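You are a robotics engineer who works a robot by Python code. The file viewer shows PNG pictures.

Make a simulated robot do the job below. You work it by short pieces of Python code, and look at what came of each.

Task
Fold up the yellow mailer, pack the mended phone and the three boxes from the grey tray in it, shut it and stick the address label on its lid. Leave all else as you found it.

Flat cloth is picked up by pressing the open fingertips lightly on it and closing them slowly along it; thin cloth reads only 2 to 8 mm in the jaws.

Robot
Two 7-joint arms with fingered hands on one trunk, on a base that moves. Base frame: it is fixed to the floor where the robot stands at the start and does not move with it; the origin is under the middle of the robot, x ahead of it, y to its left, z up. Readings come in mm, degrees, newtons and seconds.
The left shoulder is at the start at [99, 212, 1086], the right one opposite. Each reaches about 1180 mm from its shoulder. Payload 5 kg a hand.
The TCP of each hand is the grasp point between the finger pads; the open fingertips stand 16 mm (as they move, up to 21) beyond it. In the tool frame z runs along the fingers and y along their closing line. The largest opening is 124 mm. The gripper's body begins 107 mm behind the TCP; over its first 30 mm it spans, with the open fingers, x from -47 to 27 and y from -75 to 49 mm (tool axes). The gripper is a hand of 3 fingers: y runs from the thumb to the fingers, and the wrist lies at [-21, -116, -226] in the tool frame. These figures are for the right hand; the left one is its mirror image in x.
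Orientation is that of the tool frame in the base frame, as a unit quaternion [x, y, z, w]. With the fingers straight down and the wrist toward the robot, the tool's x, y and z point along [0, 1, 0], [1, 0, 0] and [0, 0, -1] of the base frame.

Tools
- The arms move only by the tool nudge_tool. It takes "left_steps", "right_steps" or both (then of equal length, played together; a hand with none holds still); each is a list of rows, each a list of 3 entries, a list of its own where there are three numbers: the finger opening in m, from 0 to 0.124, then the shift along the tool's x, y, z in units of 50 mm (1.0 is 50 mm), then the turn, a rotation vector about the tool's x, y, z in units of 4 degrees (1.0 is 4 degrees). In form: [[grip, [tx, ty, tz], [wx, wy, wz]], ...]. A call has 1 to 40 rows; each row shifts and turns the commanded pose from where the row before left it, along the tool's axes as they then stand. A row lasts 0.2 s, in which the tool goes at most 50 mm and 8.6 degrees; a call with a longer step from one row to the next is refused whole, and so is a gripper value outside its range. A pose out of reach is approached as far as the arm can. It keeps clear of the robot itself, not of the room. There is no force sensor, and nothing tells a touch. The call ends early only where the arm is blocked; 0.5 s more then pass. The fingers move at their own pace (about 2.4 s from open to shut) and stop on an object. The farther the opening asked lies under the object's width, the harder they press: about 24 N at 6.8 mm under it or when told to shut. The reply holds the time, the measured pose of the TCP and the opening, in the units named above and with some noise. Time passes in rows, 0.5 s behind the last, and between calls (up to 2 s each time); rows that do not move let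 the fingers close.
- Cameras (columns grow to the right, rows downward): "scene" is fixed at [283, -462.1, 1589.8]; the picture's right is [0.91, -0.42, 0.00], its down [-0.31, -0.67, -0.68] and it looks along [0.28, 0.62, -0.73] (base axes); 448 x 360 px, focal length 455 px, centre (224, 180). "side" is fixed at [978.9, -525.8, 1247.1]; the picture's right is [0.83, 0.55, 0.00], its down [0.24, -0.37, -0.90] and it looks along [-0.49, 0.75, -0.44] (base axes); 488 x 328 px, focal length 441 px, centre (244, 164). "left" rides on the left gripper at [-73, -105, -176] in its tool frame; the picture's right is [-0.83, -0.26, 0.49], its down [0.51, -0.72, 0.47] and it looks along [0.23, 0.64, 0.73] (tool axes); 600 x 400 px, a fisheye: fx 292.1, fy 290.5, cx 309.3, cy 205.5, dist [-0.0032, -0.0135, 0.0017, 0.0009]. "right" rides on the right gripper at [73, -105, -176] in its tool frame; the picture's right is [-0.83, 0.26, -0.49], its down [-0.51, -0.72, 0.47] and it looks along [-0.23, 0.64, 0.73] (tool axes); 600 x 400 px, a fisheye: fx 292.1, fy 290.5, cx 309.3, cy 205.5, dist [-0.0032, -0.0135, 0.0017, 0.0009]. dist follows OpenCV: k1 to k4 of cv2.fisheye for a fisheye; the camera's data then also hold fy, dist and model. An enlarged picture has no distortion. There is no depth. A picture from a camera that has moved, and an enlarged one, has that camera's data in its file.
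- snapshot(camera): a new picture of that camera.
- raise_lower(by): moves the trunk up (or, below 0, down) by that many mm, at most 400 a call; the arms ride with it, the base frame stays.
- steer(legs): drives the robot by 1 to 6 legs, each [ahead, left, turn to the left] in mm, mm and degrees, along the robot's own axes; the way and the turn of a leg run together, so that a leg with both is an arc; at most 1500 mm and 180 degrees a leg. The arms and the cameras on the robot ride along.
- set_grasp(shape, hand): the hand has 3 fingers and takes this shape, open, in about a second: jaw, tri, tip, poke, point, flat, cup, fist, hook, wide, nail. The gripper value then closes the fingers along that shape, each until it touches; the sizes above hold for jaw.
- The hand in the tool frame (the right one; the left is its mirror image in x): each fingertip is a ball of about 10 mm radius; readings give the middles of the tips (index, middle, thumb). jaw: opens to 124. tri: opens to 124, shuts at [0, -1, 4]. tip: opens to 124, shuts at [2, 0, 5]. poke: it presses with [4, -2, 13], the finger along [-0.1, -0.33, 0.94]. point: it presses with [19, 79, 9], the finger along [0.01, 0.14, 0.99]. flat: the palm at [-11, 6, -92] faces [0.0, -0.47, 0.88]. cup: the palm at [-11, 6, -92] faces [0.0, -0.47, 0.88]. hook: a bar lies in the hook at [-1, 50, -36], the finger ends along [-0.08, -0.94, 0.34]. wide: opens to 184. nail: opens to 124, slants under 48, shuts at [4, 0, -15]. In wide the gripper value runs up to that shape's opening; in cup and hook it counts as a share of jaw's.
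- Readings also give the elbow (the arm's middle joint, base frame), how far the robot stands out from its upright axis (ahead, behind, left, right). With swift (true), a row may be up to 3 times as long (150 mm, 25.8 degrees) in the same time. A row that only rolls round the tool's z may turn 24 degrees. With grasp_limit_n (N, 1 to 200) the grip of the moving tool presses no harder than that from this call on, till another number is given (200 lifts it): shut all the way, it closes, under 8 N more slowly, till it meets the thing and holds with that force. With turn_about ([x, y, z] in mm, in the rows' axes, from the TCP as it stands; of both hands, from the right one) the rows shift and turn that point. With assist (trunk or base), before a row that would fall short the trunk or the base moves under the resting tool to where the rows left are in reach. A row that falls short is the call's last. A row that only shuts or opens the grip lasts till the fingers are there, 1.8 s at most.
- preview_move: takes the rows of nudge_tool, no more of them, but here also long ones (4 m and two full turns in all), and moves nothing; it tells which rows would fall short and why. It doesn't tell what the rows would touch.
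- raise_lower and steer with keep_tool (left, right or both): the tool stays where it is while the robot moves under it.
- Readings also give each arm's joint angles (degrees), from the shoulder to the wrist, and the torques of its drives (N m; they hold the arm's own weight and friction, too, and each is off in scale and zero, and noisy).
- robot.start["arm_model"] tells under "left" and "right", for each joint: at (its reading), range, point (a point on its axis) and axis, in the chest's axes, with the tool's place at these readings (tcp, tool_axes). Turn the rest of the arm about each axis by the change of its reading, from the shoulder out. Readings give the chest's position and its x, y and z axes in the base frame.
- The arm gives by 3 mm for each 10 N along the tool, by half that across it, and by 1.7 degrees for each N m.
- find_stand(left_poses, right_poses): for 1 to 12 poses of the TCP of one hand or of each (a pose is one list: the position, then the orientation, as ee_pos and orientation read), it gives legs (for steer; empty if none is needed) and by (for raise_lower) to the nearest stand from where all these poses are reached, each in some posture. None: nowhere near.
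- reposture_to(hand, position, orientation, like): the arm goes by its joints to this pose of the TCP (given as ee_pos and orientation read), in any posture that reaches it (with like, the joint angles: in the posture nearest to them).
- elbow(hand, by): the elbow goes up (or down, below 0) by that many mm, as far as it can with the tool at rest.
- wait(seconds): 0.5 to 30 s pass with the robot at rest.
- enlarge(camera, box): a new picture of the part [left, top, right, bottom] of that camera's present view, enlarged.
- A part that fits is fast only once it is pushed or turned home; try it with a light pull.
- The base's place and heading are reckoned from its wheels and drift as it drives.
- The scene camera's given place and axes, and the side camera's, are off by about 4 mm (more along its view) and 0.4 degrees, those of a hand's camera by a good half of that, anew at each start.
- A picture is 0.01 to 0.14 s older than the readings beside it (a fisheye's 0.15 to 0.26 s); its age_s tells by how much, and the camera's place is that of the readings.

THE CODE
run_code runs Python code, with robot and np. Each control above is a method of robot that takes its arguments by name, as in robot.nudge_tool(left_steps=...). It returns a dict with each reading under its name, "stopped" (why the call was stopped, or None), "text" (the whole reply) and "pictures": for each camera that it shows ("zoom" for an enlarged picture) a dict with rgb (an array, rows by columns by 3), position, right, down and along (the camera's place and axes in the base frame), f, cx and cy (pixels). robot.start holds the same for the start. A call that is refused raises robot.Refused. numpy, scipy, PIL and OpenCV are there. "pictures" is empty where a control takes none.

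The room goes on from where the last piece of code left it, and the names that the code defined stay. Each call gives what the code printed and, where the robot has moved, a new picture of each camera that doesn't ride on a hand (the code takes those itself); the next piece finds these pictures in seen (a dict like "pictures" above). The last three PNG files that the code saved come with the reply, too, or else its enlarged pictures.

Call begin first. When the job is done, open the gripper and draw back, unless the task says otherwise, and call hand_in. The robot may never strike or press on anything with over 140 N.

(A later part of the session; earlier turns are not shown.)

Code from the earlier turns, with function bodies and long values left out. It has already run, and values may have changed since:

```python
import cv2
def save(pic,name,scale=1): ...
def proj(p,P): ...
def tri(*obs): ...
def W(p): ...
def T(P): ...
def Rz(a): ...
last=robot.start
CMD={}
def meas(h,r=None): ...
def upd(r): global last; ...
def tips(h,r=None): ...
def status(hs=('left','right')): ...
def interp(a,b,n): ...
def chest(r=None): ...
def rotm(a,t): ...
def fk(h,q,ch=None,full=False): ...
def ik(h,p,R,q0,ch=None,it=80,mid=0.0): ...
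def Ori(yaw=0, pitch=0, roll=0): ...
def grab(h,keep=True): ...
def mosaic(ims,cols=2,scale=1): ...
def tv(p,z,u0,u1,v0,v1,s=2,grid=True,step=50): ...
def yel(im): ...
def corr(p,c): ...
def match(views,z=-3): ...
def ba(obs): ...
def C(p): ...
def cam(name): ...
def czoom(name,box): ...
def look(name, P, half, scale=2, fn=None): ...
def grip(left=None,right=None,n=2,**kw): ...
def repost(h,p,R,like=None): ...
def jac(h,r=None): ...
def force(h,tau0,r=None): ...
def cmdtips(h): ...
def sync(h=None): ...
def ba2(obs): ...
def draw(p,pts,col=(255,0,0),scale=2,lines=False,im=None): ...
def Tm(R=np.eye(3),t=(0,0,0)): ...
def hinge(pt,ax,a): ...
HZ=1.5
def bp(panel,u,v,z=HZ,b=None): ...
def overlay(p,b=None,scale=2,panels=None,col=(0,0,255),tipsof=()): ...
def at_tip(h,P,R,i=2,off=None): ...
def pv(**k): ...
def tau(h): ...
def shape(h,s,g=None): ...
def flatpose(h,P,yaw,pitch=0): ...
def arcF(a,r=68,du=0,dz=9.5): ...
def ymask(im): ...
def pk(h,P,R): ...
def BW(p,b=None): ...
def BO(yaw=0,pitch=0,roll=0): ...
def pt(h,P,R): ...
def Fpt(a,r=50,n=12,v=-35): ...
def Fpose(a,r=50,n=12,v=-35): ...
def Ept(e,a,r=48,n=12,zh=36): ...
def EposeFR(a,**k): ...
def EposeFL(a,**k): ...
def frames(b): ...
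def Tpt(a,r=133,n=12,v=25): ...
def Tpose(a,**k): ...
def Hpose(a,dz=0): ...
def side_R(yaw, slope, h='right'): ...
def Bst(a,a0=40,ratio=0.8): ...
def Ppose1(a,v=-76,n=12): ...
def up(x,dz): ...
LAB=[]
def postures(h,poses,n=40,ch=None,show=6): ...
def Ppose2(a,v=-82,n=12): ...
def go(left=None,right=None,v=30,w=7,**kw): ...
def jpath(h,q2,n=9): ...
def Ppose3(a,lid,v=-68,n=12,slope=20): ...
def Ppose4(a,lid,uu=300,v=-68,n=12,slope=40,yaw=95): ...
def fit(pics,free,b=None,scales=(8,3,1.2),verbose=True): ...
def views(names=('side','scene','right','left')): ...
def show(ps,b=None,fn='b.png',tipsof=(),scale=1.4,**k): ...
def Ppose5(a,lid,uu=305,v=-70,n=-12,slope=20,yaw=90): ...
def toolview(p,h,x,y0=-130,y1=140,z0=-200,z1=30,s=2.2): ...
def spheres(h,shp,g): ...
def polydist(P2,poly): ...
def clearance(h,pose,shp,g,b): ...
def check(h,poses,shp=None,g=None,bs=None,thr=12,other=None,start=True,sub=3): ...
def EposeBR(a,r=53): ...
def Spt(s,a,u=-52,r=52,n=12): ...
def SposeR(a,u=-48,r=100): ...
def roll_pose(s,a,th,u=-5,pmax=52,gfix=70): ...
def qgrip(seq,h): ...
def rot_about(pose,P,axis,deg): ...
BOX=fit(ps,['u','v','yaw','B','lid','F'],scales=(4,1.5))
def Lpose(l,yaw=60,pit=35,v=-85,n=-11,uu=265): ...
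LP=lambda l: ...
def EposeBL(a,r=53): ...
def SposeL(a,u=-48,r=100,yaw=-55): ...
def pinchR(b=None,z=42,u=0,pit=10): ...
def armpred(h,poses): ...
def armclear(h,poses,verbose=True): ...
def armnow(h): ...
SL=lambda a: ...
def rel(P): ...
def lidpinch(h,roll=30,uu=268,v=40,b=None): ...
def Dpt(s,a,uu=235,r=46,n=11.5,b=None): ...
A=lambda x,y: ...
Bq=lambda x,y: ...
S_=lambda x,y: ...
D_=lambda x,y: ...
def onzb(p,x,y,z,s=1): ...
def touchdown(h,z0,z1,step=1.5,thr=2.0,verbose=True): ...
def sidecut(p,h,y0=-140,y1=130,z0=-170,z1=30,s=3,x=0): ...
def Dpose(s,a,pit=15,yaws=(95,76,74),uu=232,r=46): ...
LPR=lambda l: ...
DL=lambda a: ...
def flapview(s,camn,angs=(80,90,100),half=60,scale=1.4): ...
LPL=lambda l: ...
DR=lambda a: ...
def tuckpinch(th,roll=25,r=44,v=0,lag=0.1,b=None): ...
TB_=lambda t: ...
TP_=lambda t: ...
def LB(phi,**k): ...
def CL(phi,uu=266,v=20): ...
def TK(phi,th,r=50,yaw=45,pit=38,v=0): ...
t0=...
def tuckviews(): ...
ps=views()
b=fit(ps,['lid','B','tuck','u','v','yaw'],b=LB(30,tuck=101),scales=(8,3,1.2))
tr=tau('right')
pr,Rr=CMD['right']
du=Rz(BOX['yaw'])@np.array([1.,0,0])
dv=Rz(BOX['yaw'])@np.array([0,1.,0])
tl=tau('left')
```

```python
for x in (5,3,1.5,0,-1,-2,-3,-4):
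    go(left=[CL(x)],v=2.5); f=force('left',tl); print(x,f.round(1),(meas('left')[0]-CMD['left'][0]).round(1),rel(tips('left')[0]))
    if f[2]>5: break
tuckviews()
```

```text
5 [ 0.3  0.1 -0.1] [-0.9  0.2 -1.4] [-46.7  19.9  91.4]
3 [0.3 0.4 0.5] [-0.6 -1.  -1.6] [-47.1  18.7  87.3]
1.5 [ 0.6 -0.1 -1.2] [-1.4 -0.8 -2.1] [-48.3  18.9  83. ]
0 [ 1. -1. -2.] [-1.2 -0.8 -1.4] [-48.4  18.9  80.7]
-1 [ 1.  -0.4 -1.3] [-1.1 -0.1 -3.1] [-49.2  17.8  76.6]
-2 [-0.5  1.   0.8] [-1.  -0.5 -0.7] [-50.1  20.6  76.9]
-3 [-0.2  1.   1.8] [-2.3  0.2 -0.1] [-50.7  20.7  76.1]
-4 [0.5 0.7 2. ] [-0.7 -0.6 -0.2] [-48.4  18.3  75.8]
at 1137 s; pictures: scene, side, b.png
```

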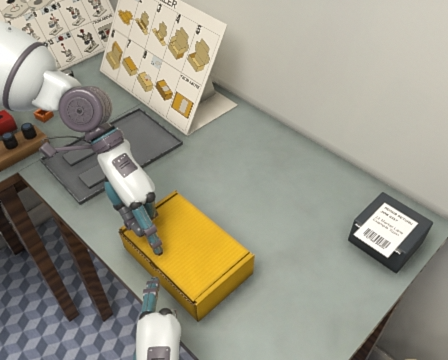

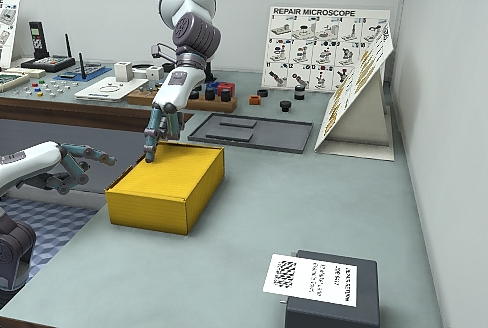

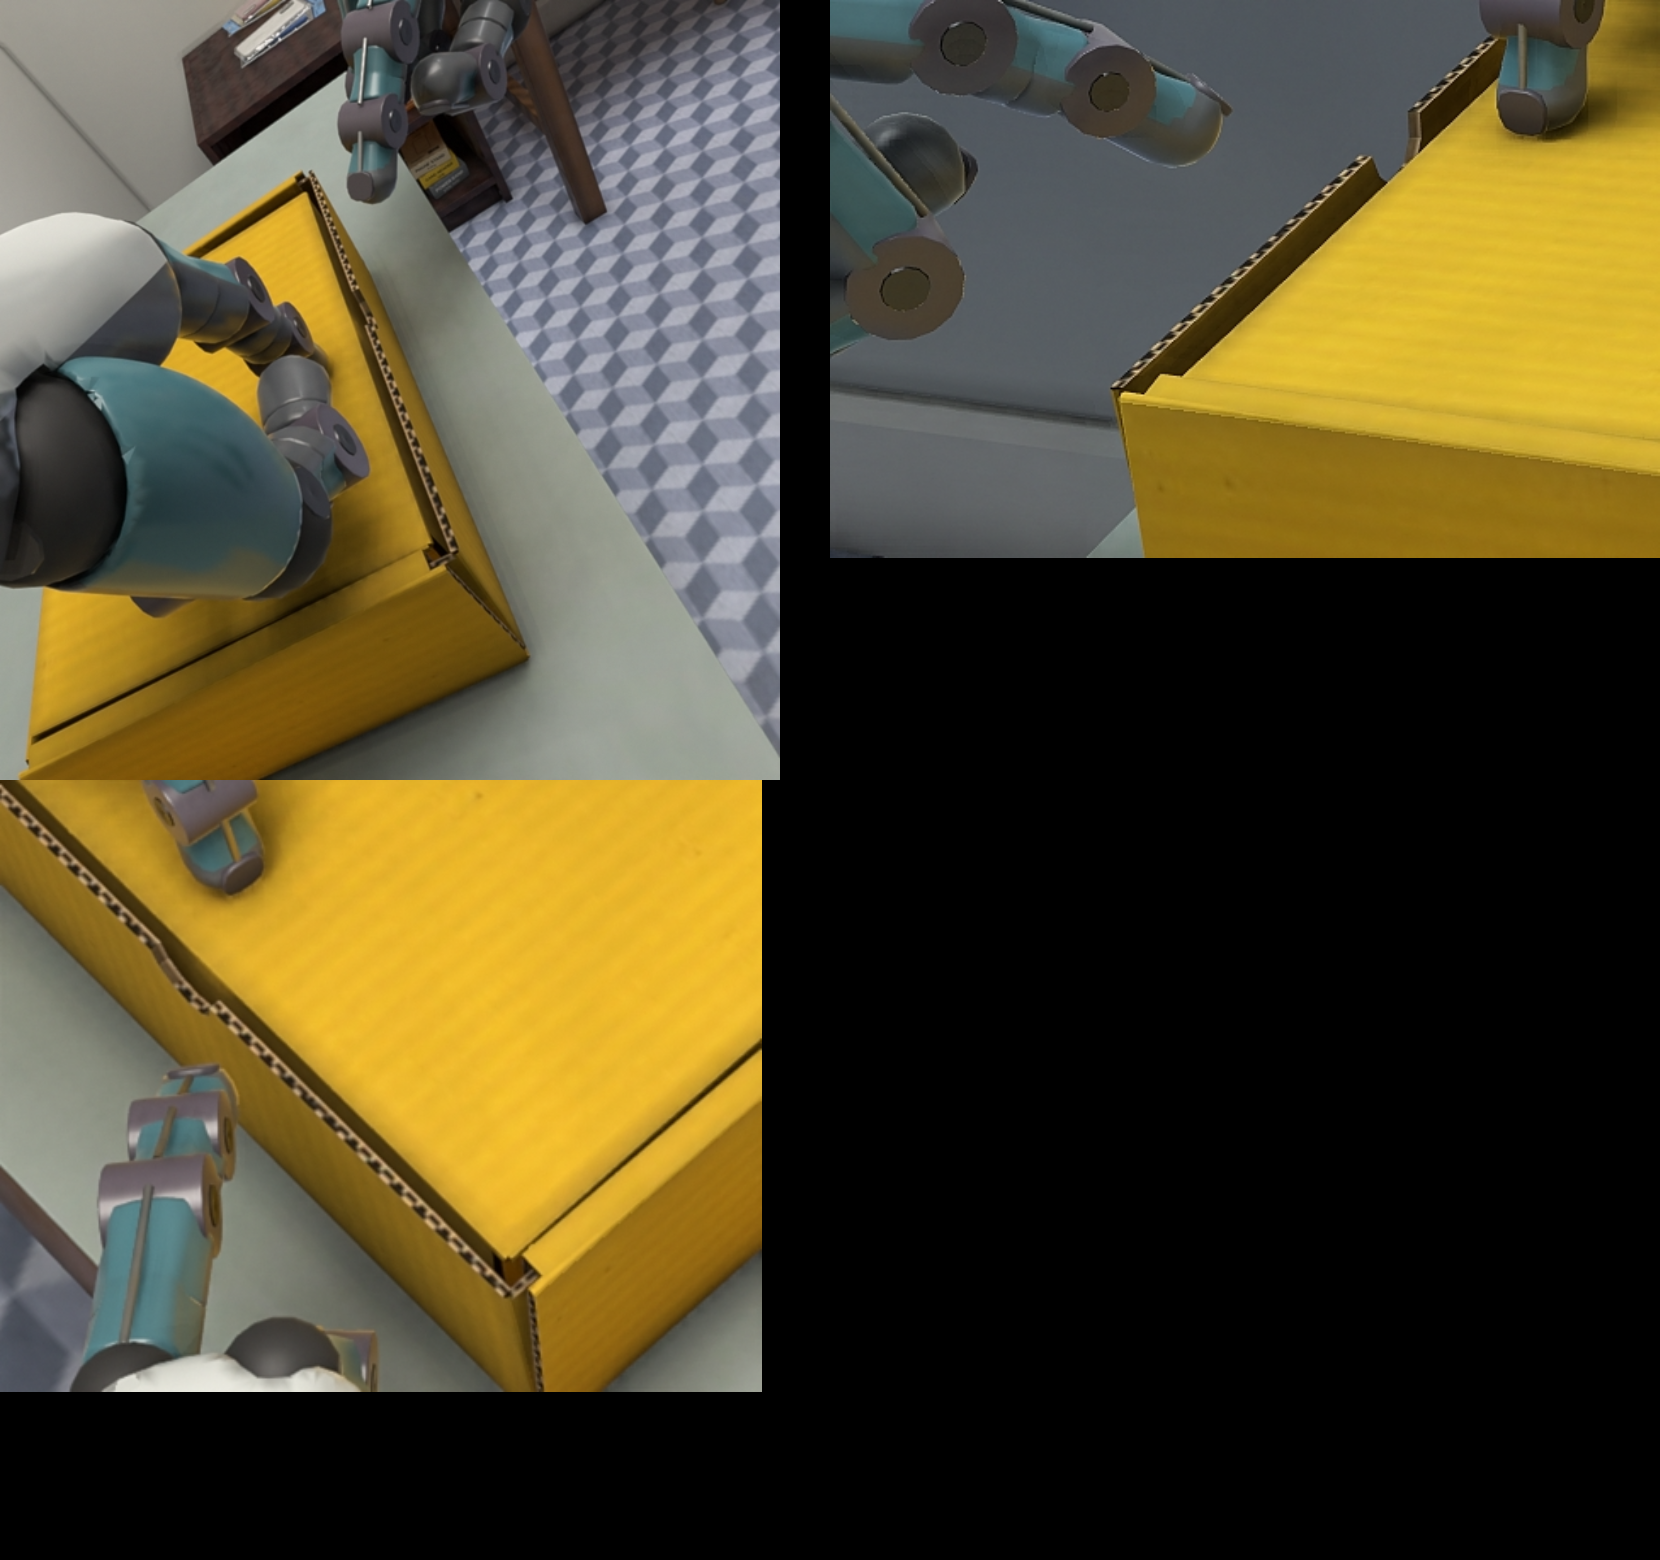

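```python
go(right=[(np.array([-130,-280,170.]),Ori(55,20))],v=22,w=4)
robot.wait(seconds=5)
go(left=[CL(0),CL(4),CL(9)],v=2.5); robot.wait(seconds=3); grip(left=0.0,n=1); print(rel(tips('left')[0]))
tuckviews()
```

```text
[-47.6  19.2  98.2]
at 1151 s; pictures: scene, side, b.png
```

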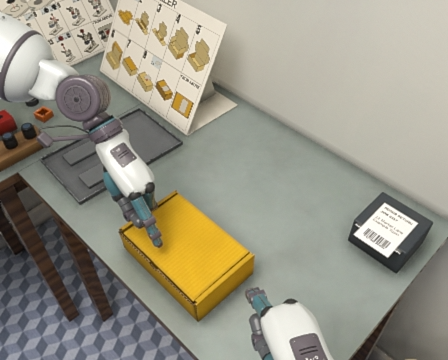

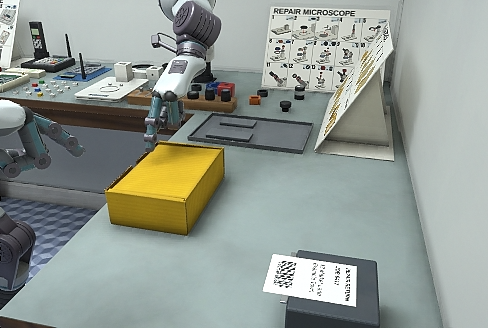

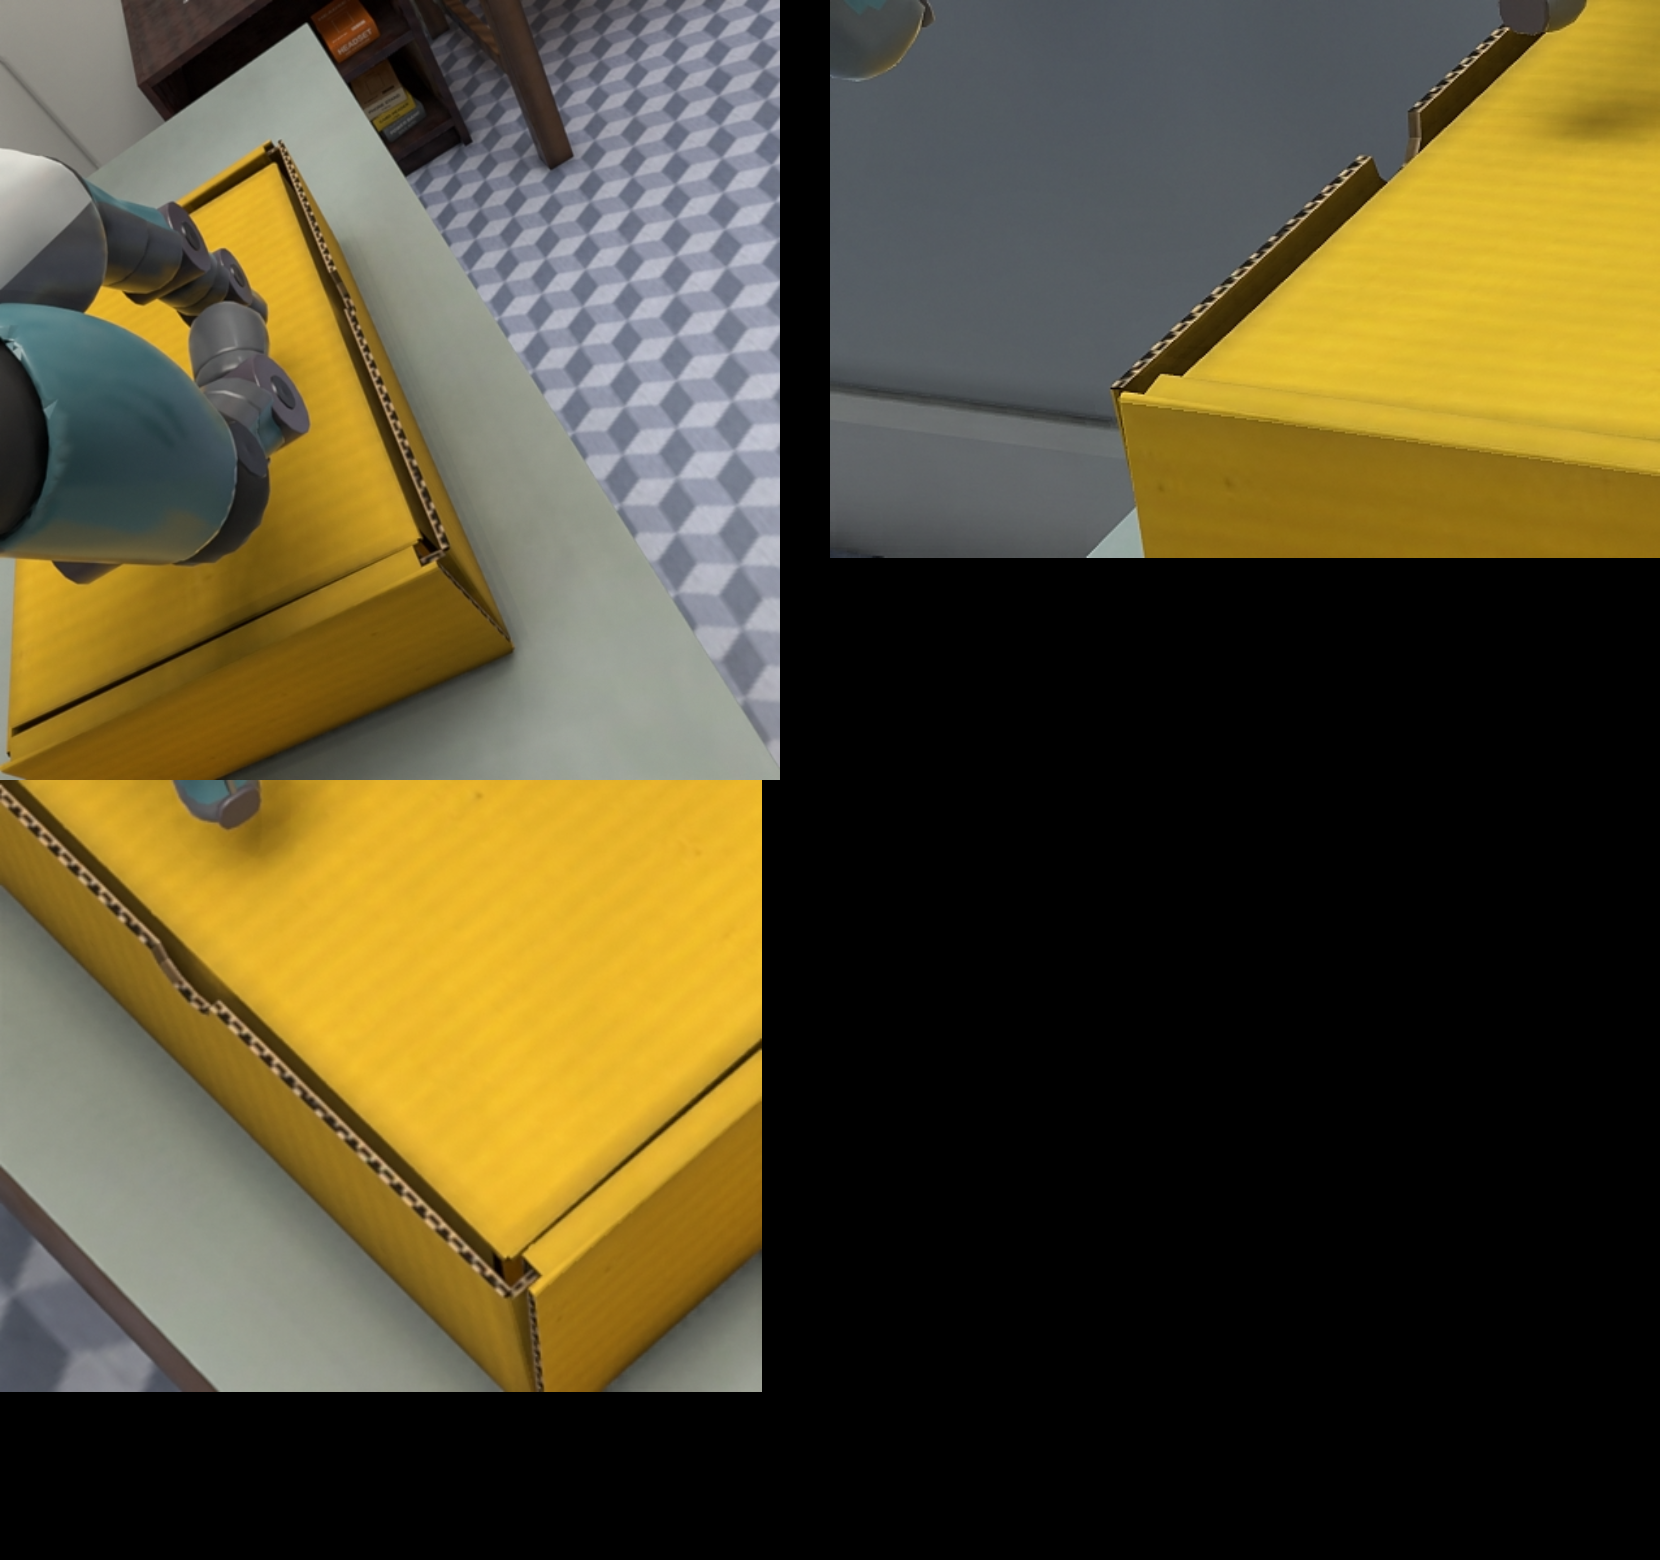

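```python
BOX['lid']=92; BOX['tuck']=88
wl=[(CMD['left'][0]+[0,20,50],CMD['left'][1]),(np.array([-20,420,170.]),Ori(0,10))]
wr=[(np.array([-40,-300,170.]),Ori(20,20)),(np.array([40,-330,130.]),Ori(0,30))]
check('left',wl,thr=30); check('right',wr,thr=30); armclear('left',wl); armclear('right',wr)
if pv(left=wl,right=wr):
    go(left=wl,right=wr,v=22,w=5); shape('right','jaw',0.03)
    zc=look('left',(230,350,50),70); zl=look('right',(230,-260,70),75); zs2=look('side',(240,-260,65),60)
    save(zc,'zc.png',1.5); save(zl,'zl.png',1.5); save(zs2,'zs.png',2)
```

```text
left clearances <30: {}
right clearances <30: {}
left arm clearance (249, 'tray', 1, 0) joint margin 21 end q [ 121.   78. -116.  120.   37.  -45.   68.] elbow [-506.  703.  504.]
right arm clearance (212, 'table', 1, 1) joint margin 21 end q [ 41.  63. -34. 116.   5. -44.  64.] elbow [-538. -601.  289.]
every row is in reach
right jaw 31.2 [[7.8, 24.1, 5.4], [-14.2, 24.8, 5.6], [-0.5, -25.7, 3.3]]
at 1160 s; pictures: scene, side, zc.png, zl.png, zs.png
```

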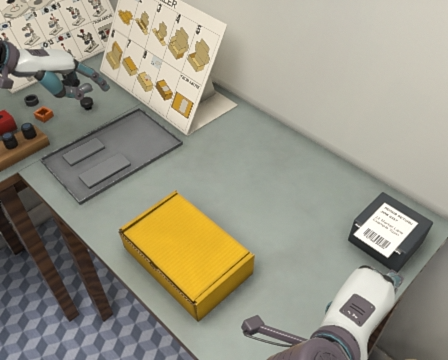

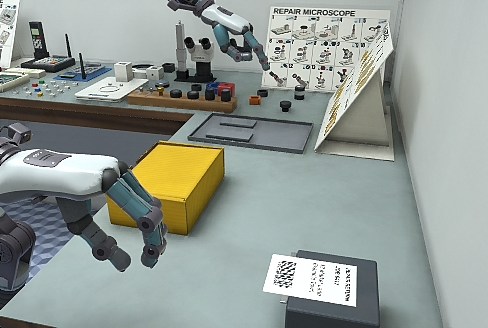

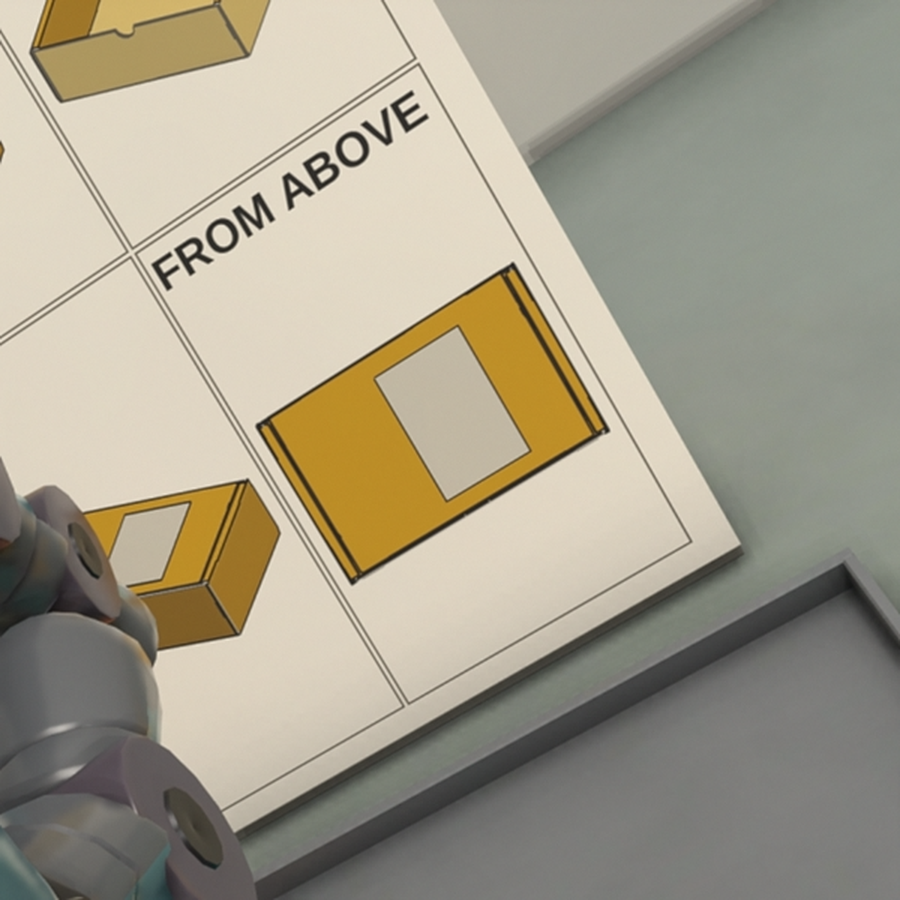

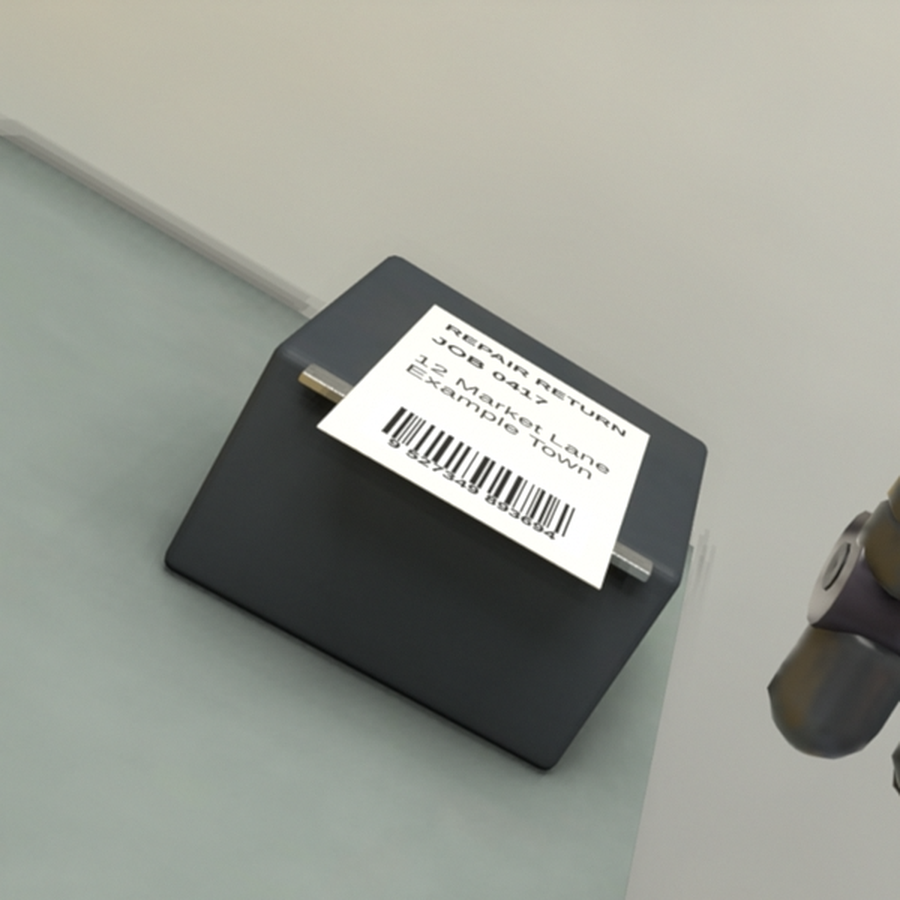

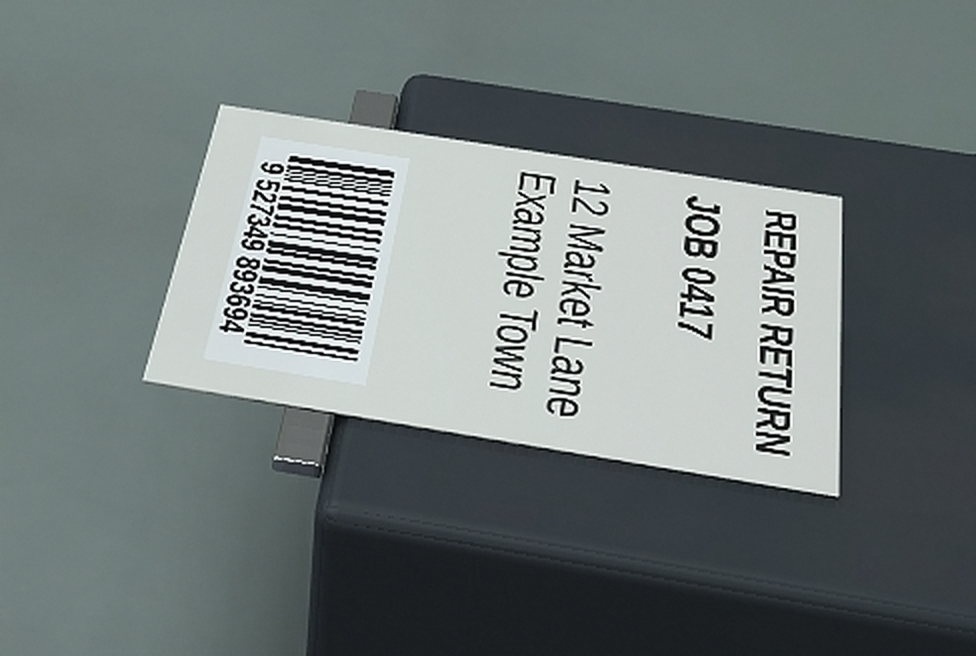

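```python
Hm=cv2.getPerspectiveTransform(np.float32([(256,425),(513,263),(609,431),(353,585)]),np.float32([(75.5,117.5),(75.5,-117.5),(-75.5,-117.5),(-75.5,117.5)]))
Lc=cv2.perspectiveTransform(np.float32([[(375,379),(458,326),(531,451),(448,502)]]),Hm)[0]; print(Lc.round(1),Lc.mean(0))
Z=lambda x,y:(zl,x/1.5,y/1.5); S2=lambda x,y:(zs2,x/2,y/2)
for n,o in dict(nearL=[Z(316,427),S2(221,105)],nearR=[Z(601,589),S2(143,380)],farL=[Z(436,305),S2(842,197)],farR=[Z(649,435),S2(839,496)],barL=[Z(301,376),S2(356,91)],barR=[Z(647,574),S2(273,457)]).items():
    X,e=tri(*o); print(n,T(X).round(1),e)
print(LAB)
Gl=(np.array([194,-259.5,78.4]),Ori(0,62))
postures('right',[(Gl[0]-[70,0,-10],Gl[1]),Gl,up(Gl,60)],n=10,show=3)
for pit,z in ((62,119),(76,97)):
    P=(BW((-40,-18,z)),BO(0,pit)); print(pit); postures('right',[P],n=12,show=3)
```

```text
[[ 56.2  18.2]
 [ 56.9 -57.7]
 [-57.1 -58. ]
 [-57.6  18.1]] [ -0.39 -19.85]
nearL [ 184.4 -221.    75.5] [0.9, 0.9]
nearR [ 184.4 -297.6   76.4] [1.0, 1.0]
farL [ 298.6 -221.4   76.1] [0.9, 0.9]
farR [ 298.7 -297.1   76.2] [0.9, 0.9]
barL [ 208.4 -209.3   74.1] [1.1, 1.1]
barR [ 208.4 -308.5   75.1] [0.7, 0.7]
[array([ 184.31, -221.32,   76.58]), array([ 184.5 , -297.84,   77.4 ]), array([ 298.77, -297.38,   77.25]), array([ 298.59, -221.28,   76.93])]
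margin 46 [ 57.  53. -66.  98. -64. -51. 122.] [ 55.  46. -51.  93. -60. -39. 113.] elbow [-450. -545.  247.] [-432. -510.  216.]
margin 46 [ 40.  44. -39.  98. -70. -36. 113.] [ 44.  37. -31.  93. -62. -27. 101.] elbow [-509. -498.  163.] [-467. -455.  144.]
margin 45 [ 49.  50. -54.  98. 114.  45. -62.] [ 52.  44. -46.  93. 119.  36. -70.] elbow [-476. -530.  212.] [-442. -498.  197.]
62
margin 20 [ 35.  35. -62. 124. 110.  68. -93.] [ 35.  35. -62. 124. 110.  68. -93.] elbow [-536. -433.  105.] [-536. -433.  105.]
margin 20 [ 40.  37. -67. 124. -69. -72.  88.] [ 40.  37. -67. 124. -69. -72.  88.] elbow [-509. -445.  121.] [-509. -445.  121.]
margin 4 [ -2. -19. -10. 124.  38.  -2. -59.] [ -2. -19. -10. 124.  38.  -2. -59.] elbow [-795.  -23.   78.] [-795.  -23.   78.]
76
margin 31 [ 26.  30. -55. 113. -97. -61. 104.] [ 26.  30. -55. 113. -97. -61. 104.] elbow [-594. -397.   74.] [-594. -397.   74.]
margin 31 [ 33.  33. -62. 113.  87.  68. -77.] [ 33.  33. -62. 113.  87.  68. -77.] elbow [-553. -419.   92.] [-553. -419.   92.]
margin 31 [ 12.  17. -35. 113.  67.  42. -70.] [ 12.  17. -35. 113.  67.  42. -70.] elbow [-697. -303.   41.] [-697. -303.   41.]
at 1160 s; pictures: none, as the robot has not moved
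```

```python
Rl=Ori(0,60)
Gl=(np.array([197,-257,78.0]),Rl)
pre=(Gl[0]-[50,0,0],Rl)
wp=[(np.array([90,-270,115.]),Ori(0,45)),pre]
check('right',wp+[Gl],thr=25); armclear('right',wp+[Gl])
if pv(right=wp+[Gl,up(Gl,60)]):
    go(right=wp,v=18,w=4); robot.wait(seconds=0.5); grip(right=0.03,n=1); status(('right',)); print(tips('right').round(1)); armnow('right')
    z1=look('right',(215,-260,75),70); z2=look('side',(180,-260,75),55)
    def labdraw(z,sc,L=None):
        im=overlay(z,scale=sc,tipsof=('right',),panels=['sL']); uv=proj(z,W(np.array(L if L is not None else LAB)))*sc
        cv2.polylines(im,[np.int32(uv*16)],True,(0,200,0),1,cv2.LINE_AA,4); return im
    save(mosaic([labdraw(z1,1.3),labdraw(z2,1.9)]),'b.png')
```

```text
right clearances <25: {'label': (8.7, 'idxtip', 2), 'disp': (9.7, 'idxtip', 2)}
right arm clearance (12, 'table', 0.62, 2) joint margin 28 end q [ 37.  18.  -9.  87. -66.  -8.  85.] elbow [-496. -325.   66.]
every row is in reach
right pos [ 144.49 -258.65   80.5 ] err [-2.51 -1.65  2.5 ] rerr [ 0.05 -0.06 -0.3 ] grip 31.6 jaw
   joints [31.1, 23.7, -12.5, 95.2, -64.8, -13.7, 88.1] elbow [-543. -369.   68.]
[[ 161.2 -251.    98.7]
 [ 161.6 -273.    99.2]
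 [ 134.5 -259.1   56.6]]
right arm now (36, 'table', 1) [ 31.  24. -12.  95. -65. -14.  88.] elbow [-542. -370.   68.] wrist [-109. -280.   92.]
at 1163 s; pictures: scene, side, b.png
```

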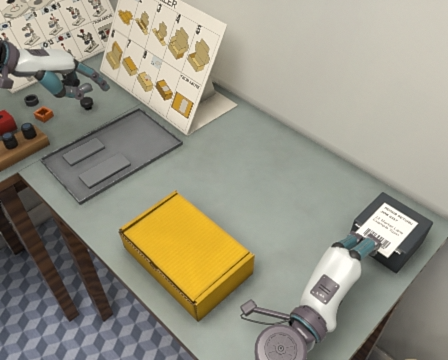

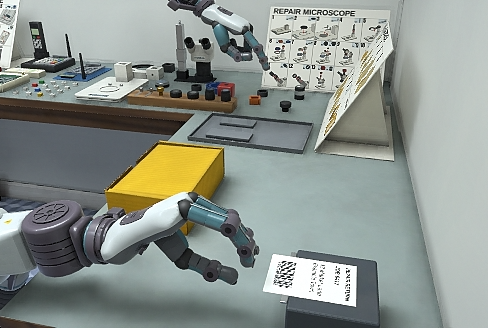

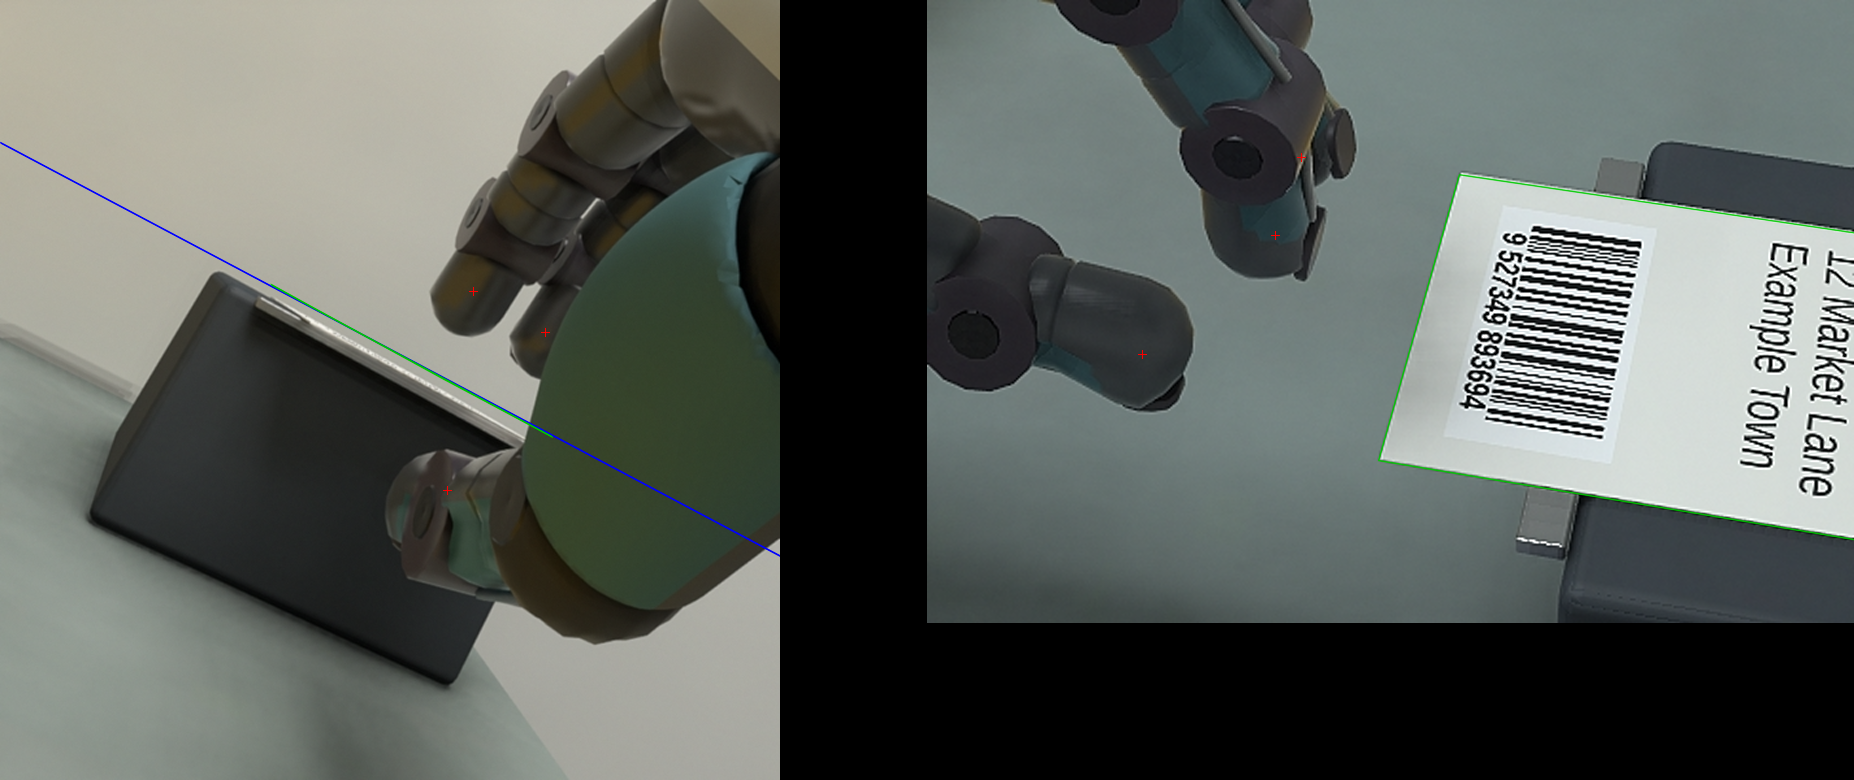

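```python
upd(robot.elbow(hand='right',by=120)); armnow('right')
grip(right=0.03,n=1); err=meas('right')[0]-CMD['right'][0]; print(err)
Gl=(np.array([196.5,-258,77.6])-np.array([-2.5,-1.6,1.8]),Rl)
go(right=[(Gl[0]-[15,0,0],Rl)],v=8); go(right=[Gl],v=3); armnow('right')
ms=[]
for i in range(3): grip(right=0.03,n=1); ms.append(meas('right')[0])
print(np.mean(ms,0))
grip(right=0.014,n=3); print(last['right_grip_width'],tips('right').round(1))
z1=look('right',(205,-260,75),45); z2=look('side',(200,-260,75),45)
save(mosaic([labdraw(z1,1.3),labdraw(z2,1.9)]),'b.png')
```

```text
right arm now (35, 'table', 1) [ 47.  46. -48.  95. -65. -40. 115.] elbow [-475. -511.  188.] wrist [-109. -280.   91.]
[-2.61 -1.62  2.6 ]
right arm now (32, 'table', 1) [ 52.  42. -48.  87. -67. -36. 117.] elbow [-439. -484.  183.] wrist [ -57. -279.   88.]
[ 196.39 -257.17   76.47]
14.4 [[ 209.2 -249.4   88.8]
 [ 209.5 -271.6   88.4]
 [ 190.4 -257.4   59.1]]
at 1170 s; pictures: scene, side, b.png
```

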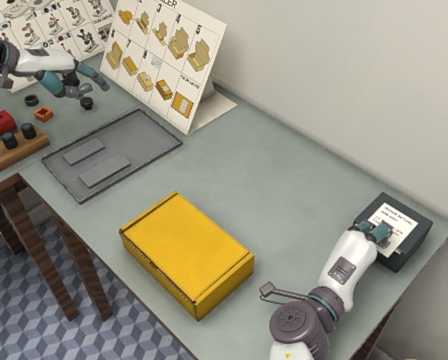

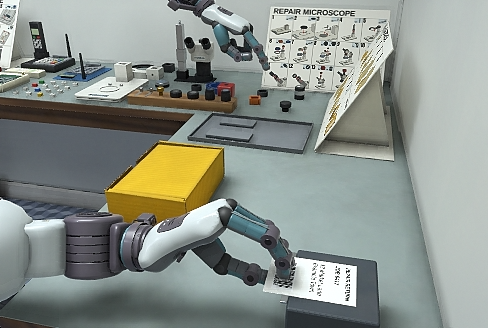

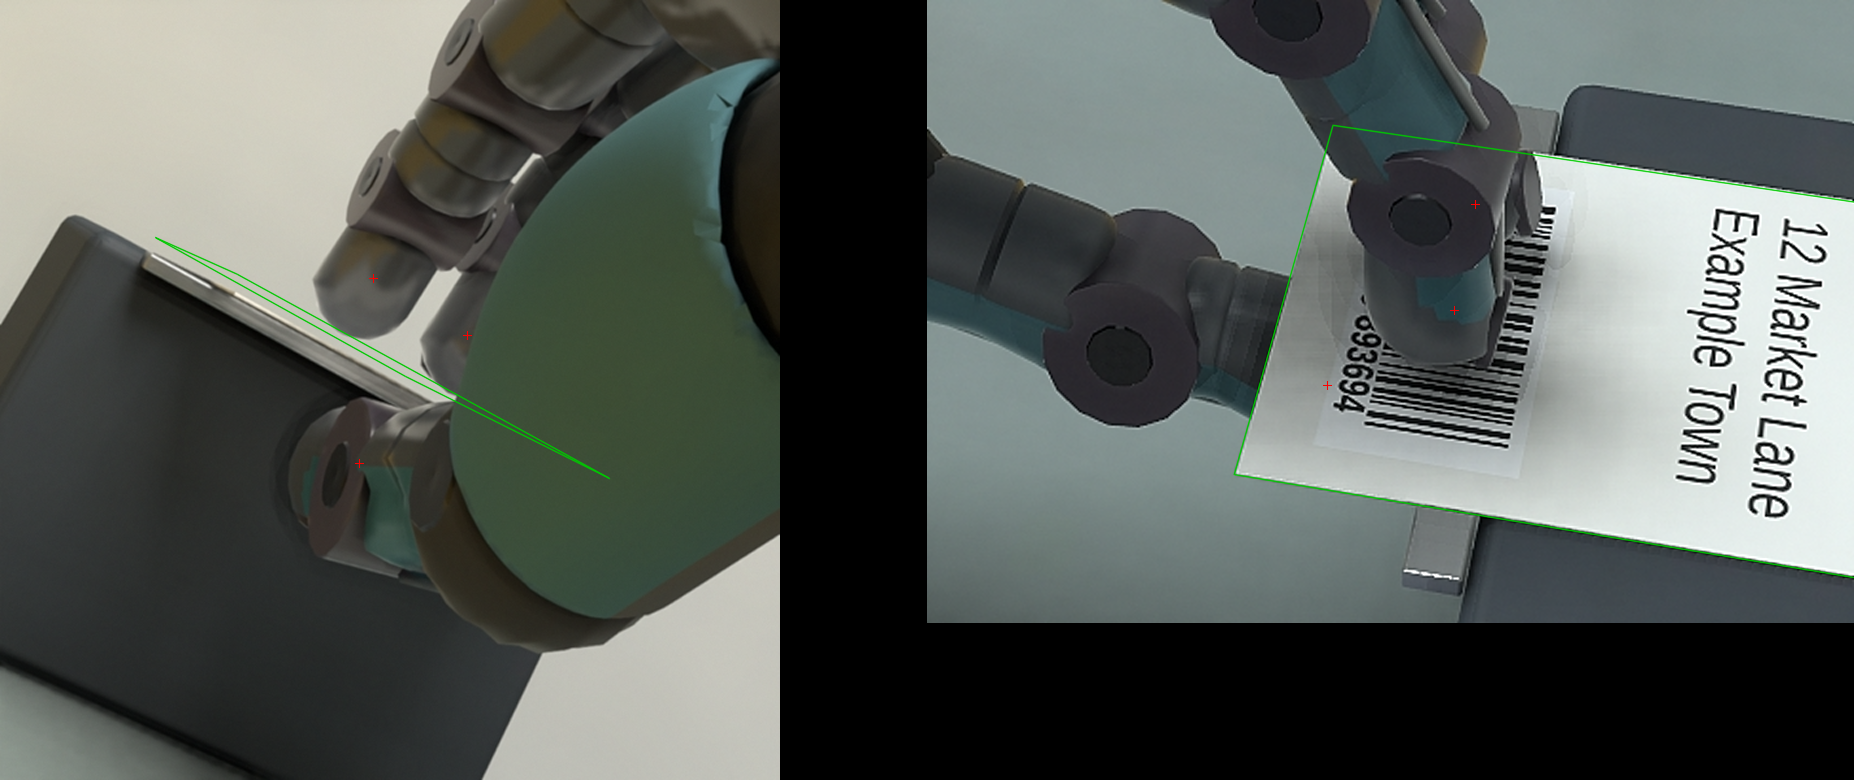

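```python
Gl=(Gl[0]+[2,0,2],Rl); go(right=[Gl],v=2)
r=grip(right=0.008,n=2,grasp_limit_n=8); print(r['right_grip_width'])
r=grip(right=0.0,n=4,grasp_limit_n=8); print(r['right_grip_width'],tips('right').round(1).tolist())
za_=look('side',(235,-260,80),60); zb_=look('right',(215,-260,80),50); t0=tau('right')
go(right=[up(Gl,12)],v=2); r=grip(right=0.0,n=2); print(r['right_grip_width'],force('right',t0).round(1))
z1=look('right',(215,-260,80),50); z2=look('side',(235,-260,80),60)
save(mosaic([labdraw(zb_,1.0),labdraw(za_,1.8),labdraw(z1,1.0),labdraw(z2,1.8)]),'b.png')
```

```text
9.0
1.8 [[206.8, -249.6, 84.1], [207.7, -275.1, 84.5], [196.2, -259.2, 67.0]]
1.1 [ 1.   1.6 -1. ]
at 1176 s; pictures: scene, side, b.png
```

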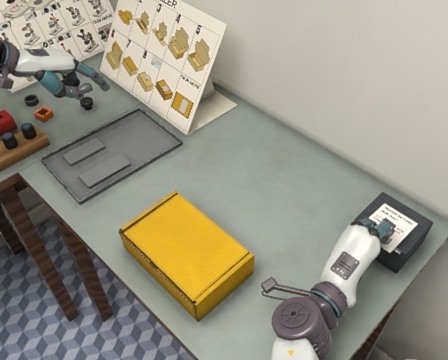

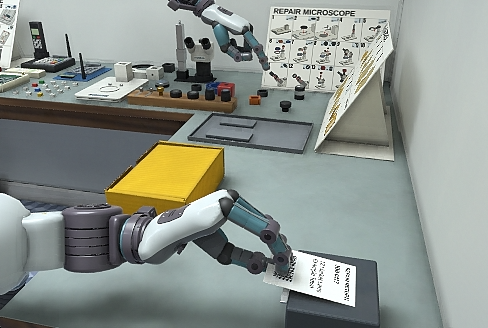

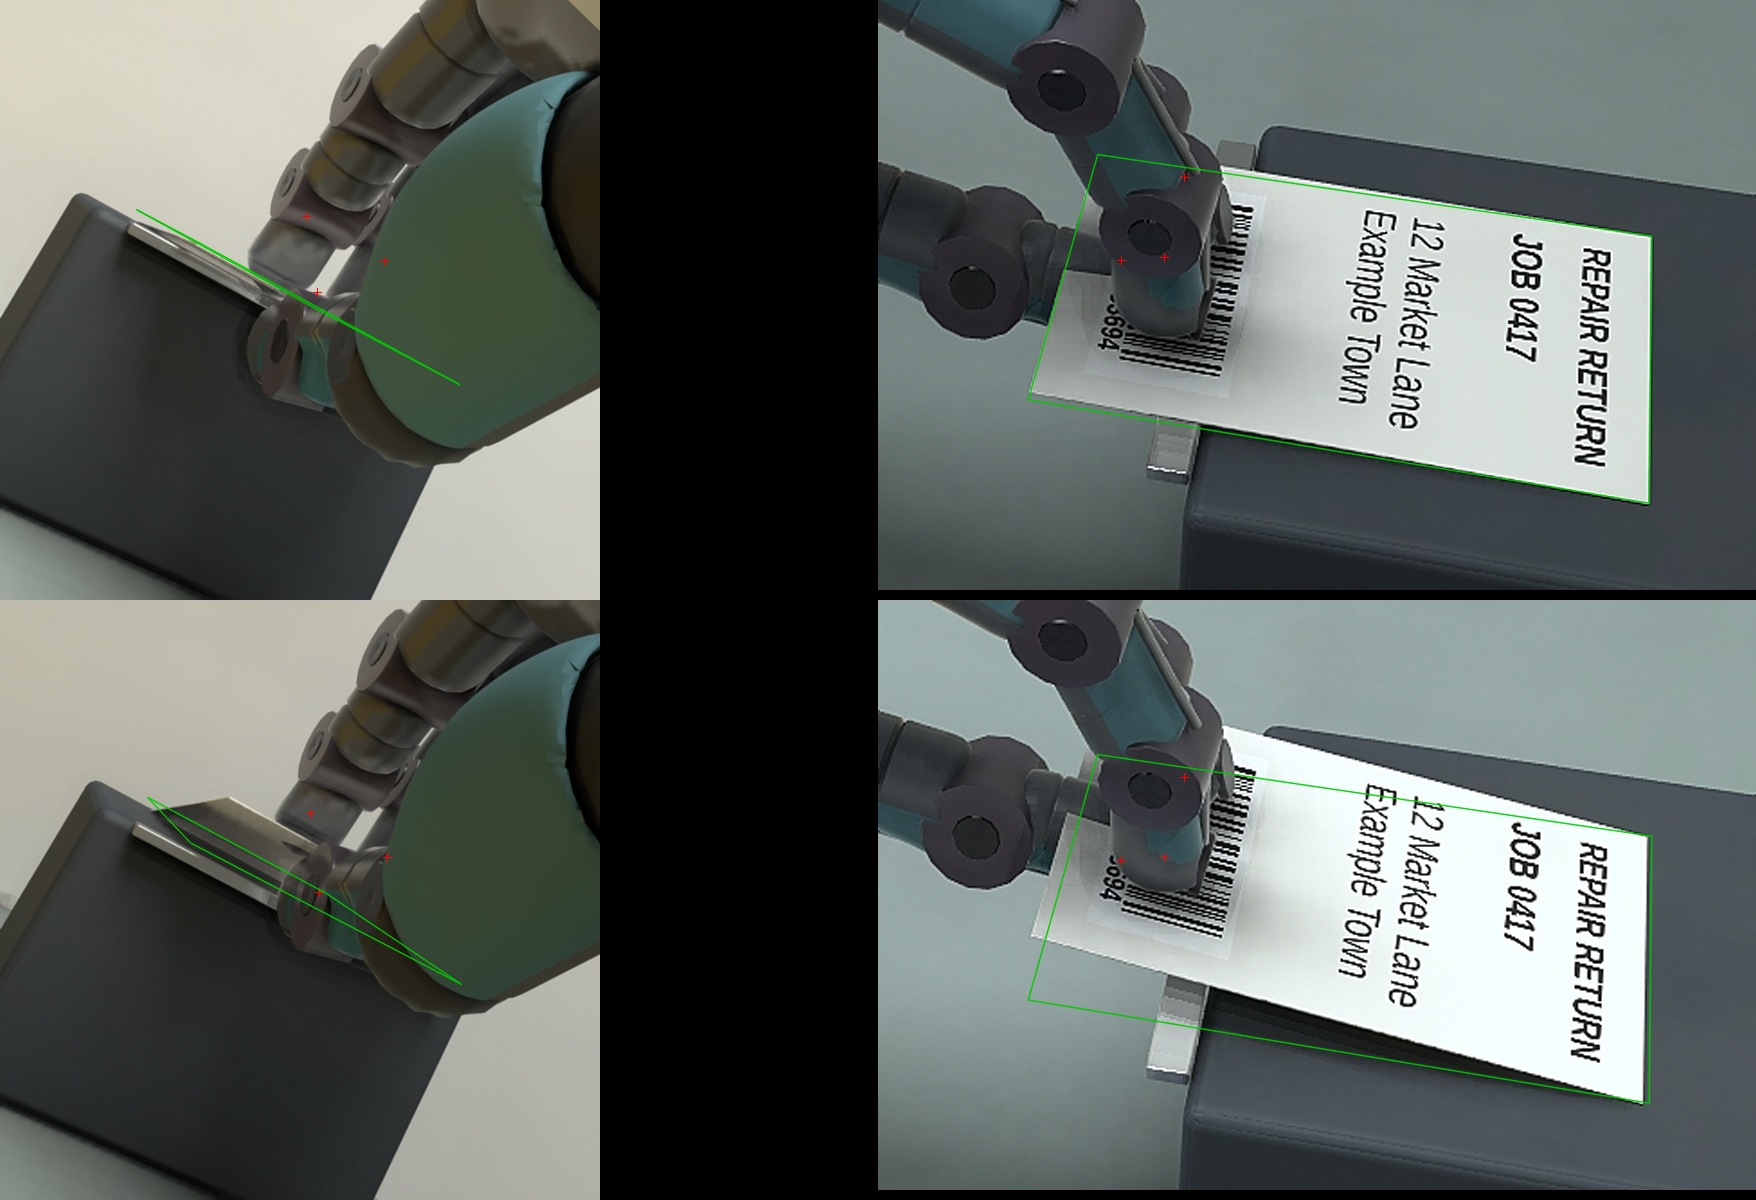

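```python
def arc(dz): return (Gl[0]+[97-np.sqrt(97**2-min(dz,48)**2),0,dz],Rl)
go(right=[arc(20),arc(30),arc(40)],v=3); print(last['right_grip_width'])
za_=look('side',(240,-260,100),65); zb_=look('right',(235,-260,100),60)
go(right=[arc(48),arc(62)],v=3); r=grip(right=0.0,n=2); print(r['right_grip_width'],r['right_fingertips'])
z1=look('right',(235,-260,110),60); z2=look('side',(240,-260,110),65)
save(mosaic([labdraw(zb_,1.0),labdraw(za_,1.8),labdraw(z1,1.0),labdraw(z2,1.8)]),'b.png')
```

```text
0.4
0.4 [[7.7, 7.3, 3.9], [-15.9, 7.9, 4.2], [-0.4, -9.5, 3.5]]
at 1180 s; pictures: scene, side, b.png
```

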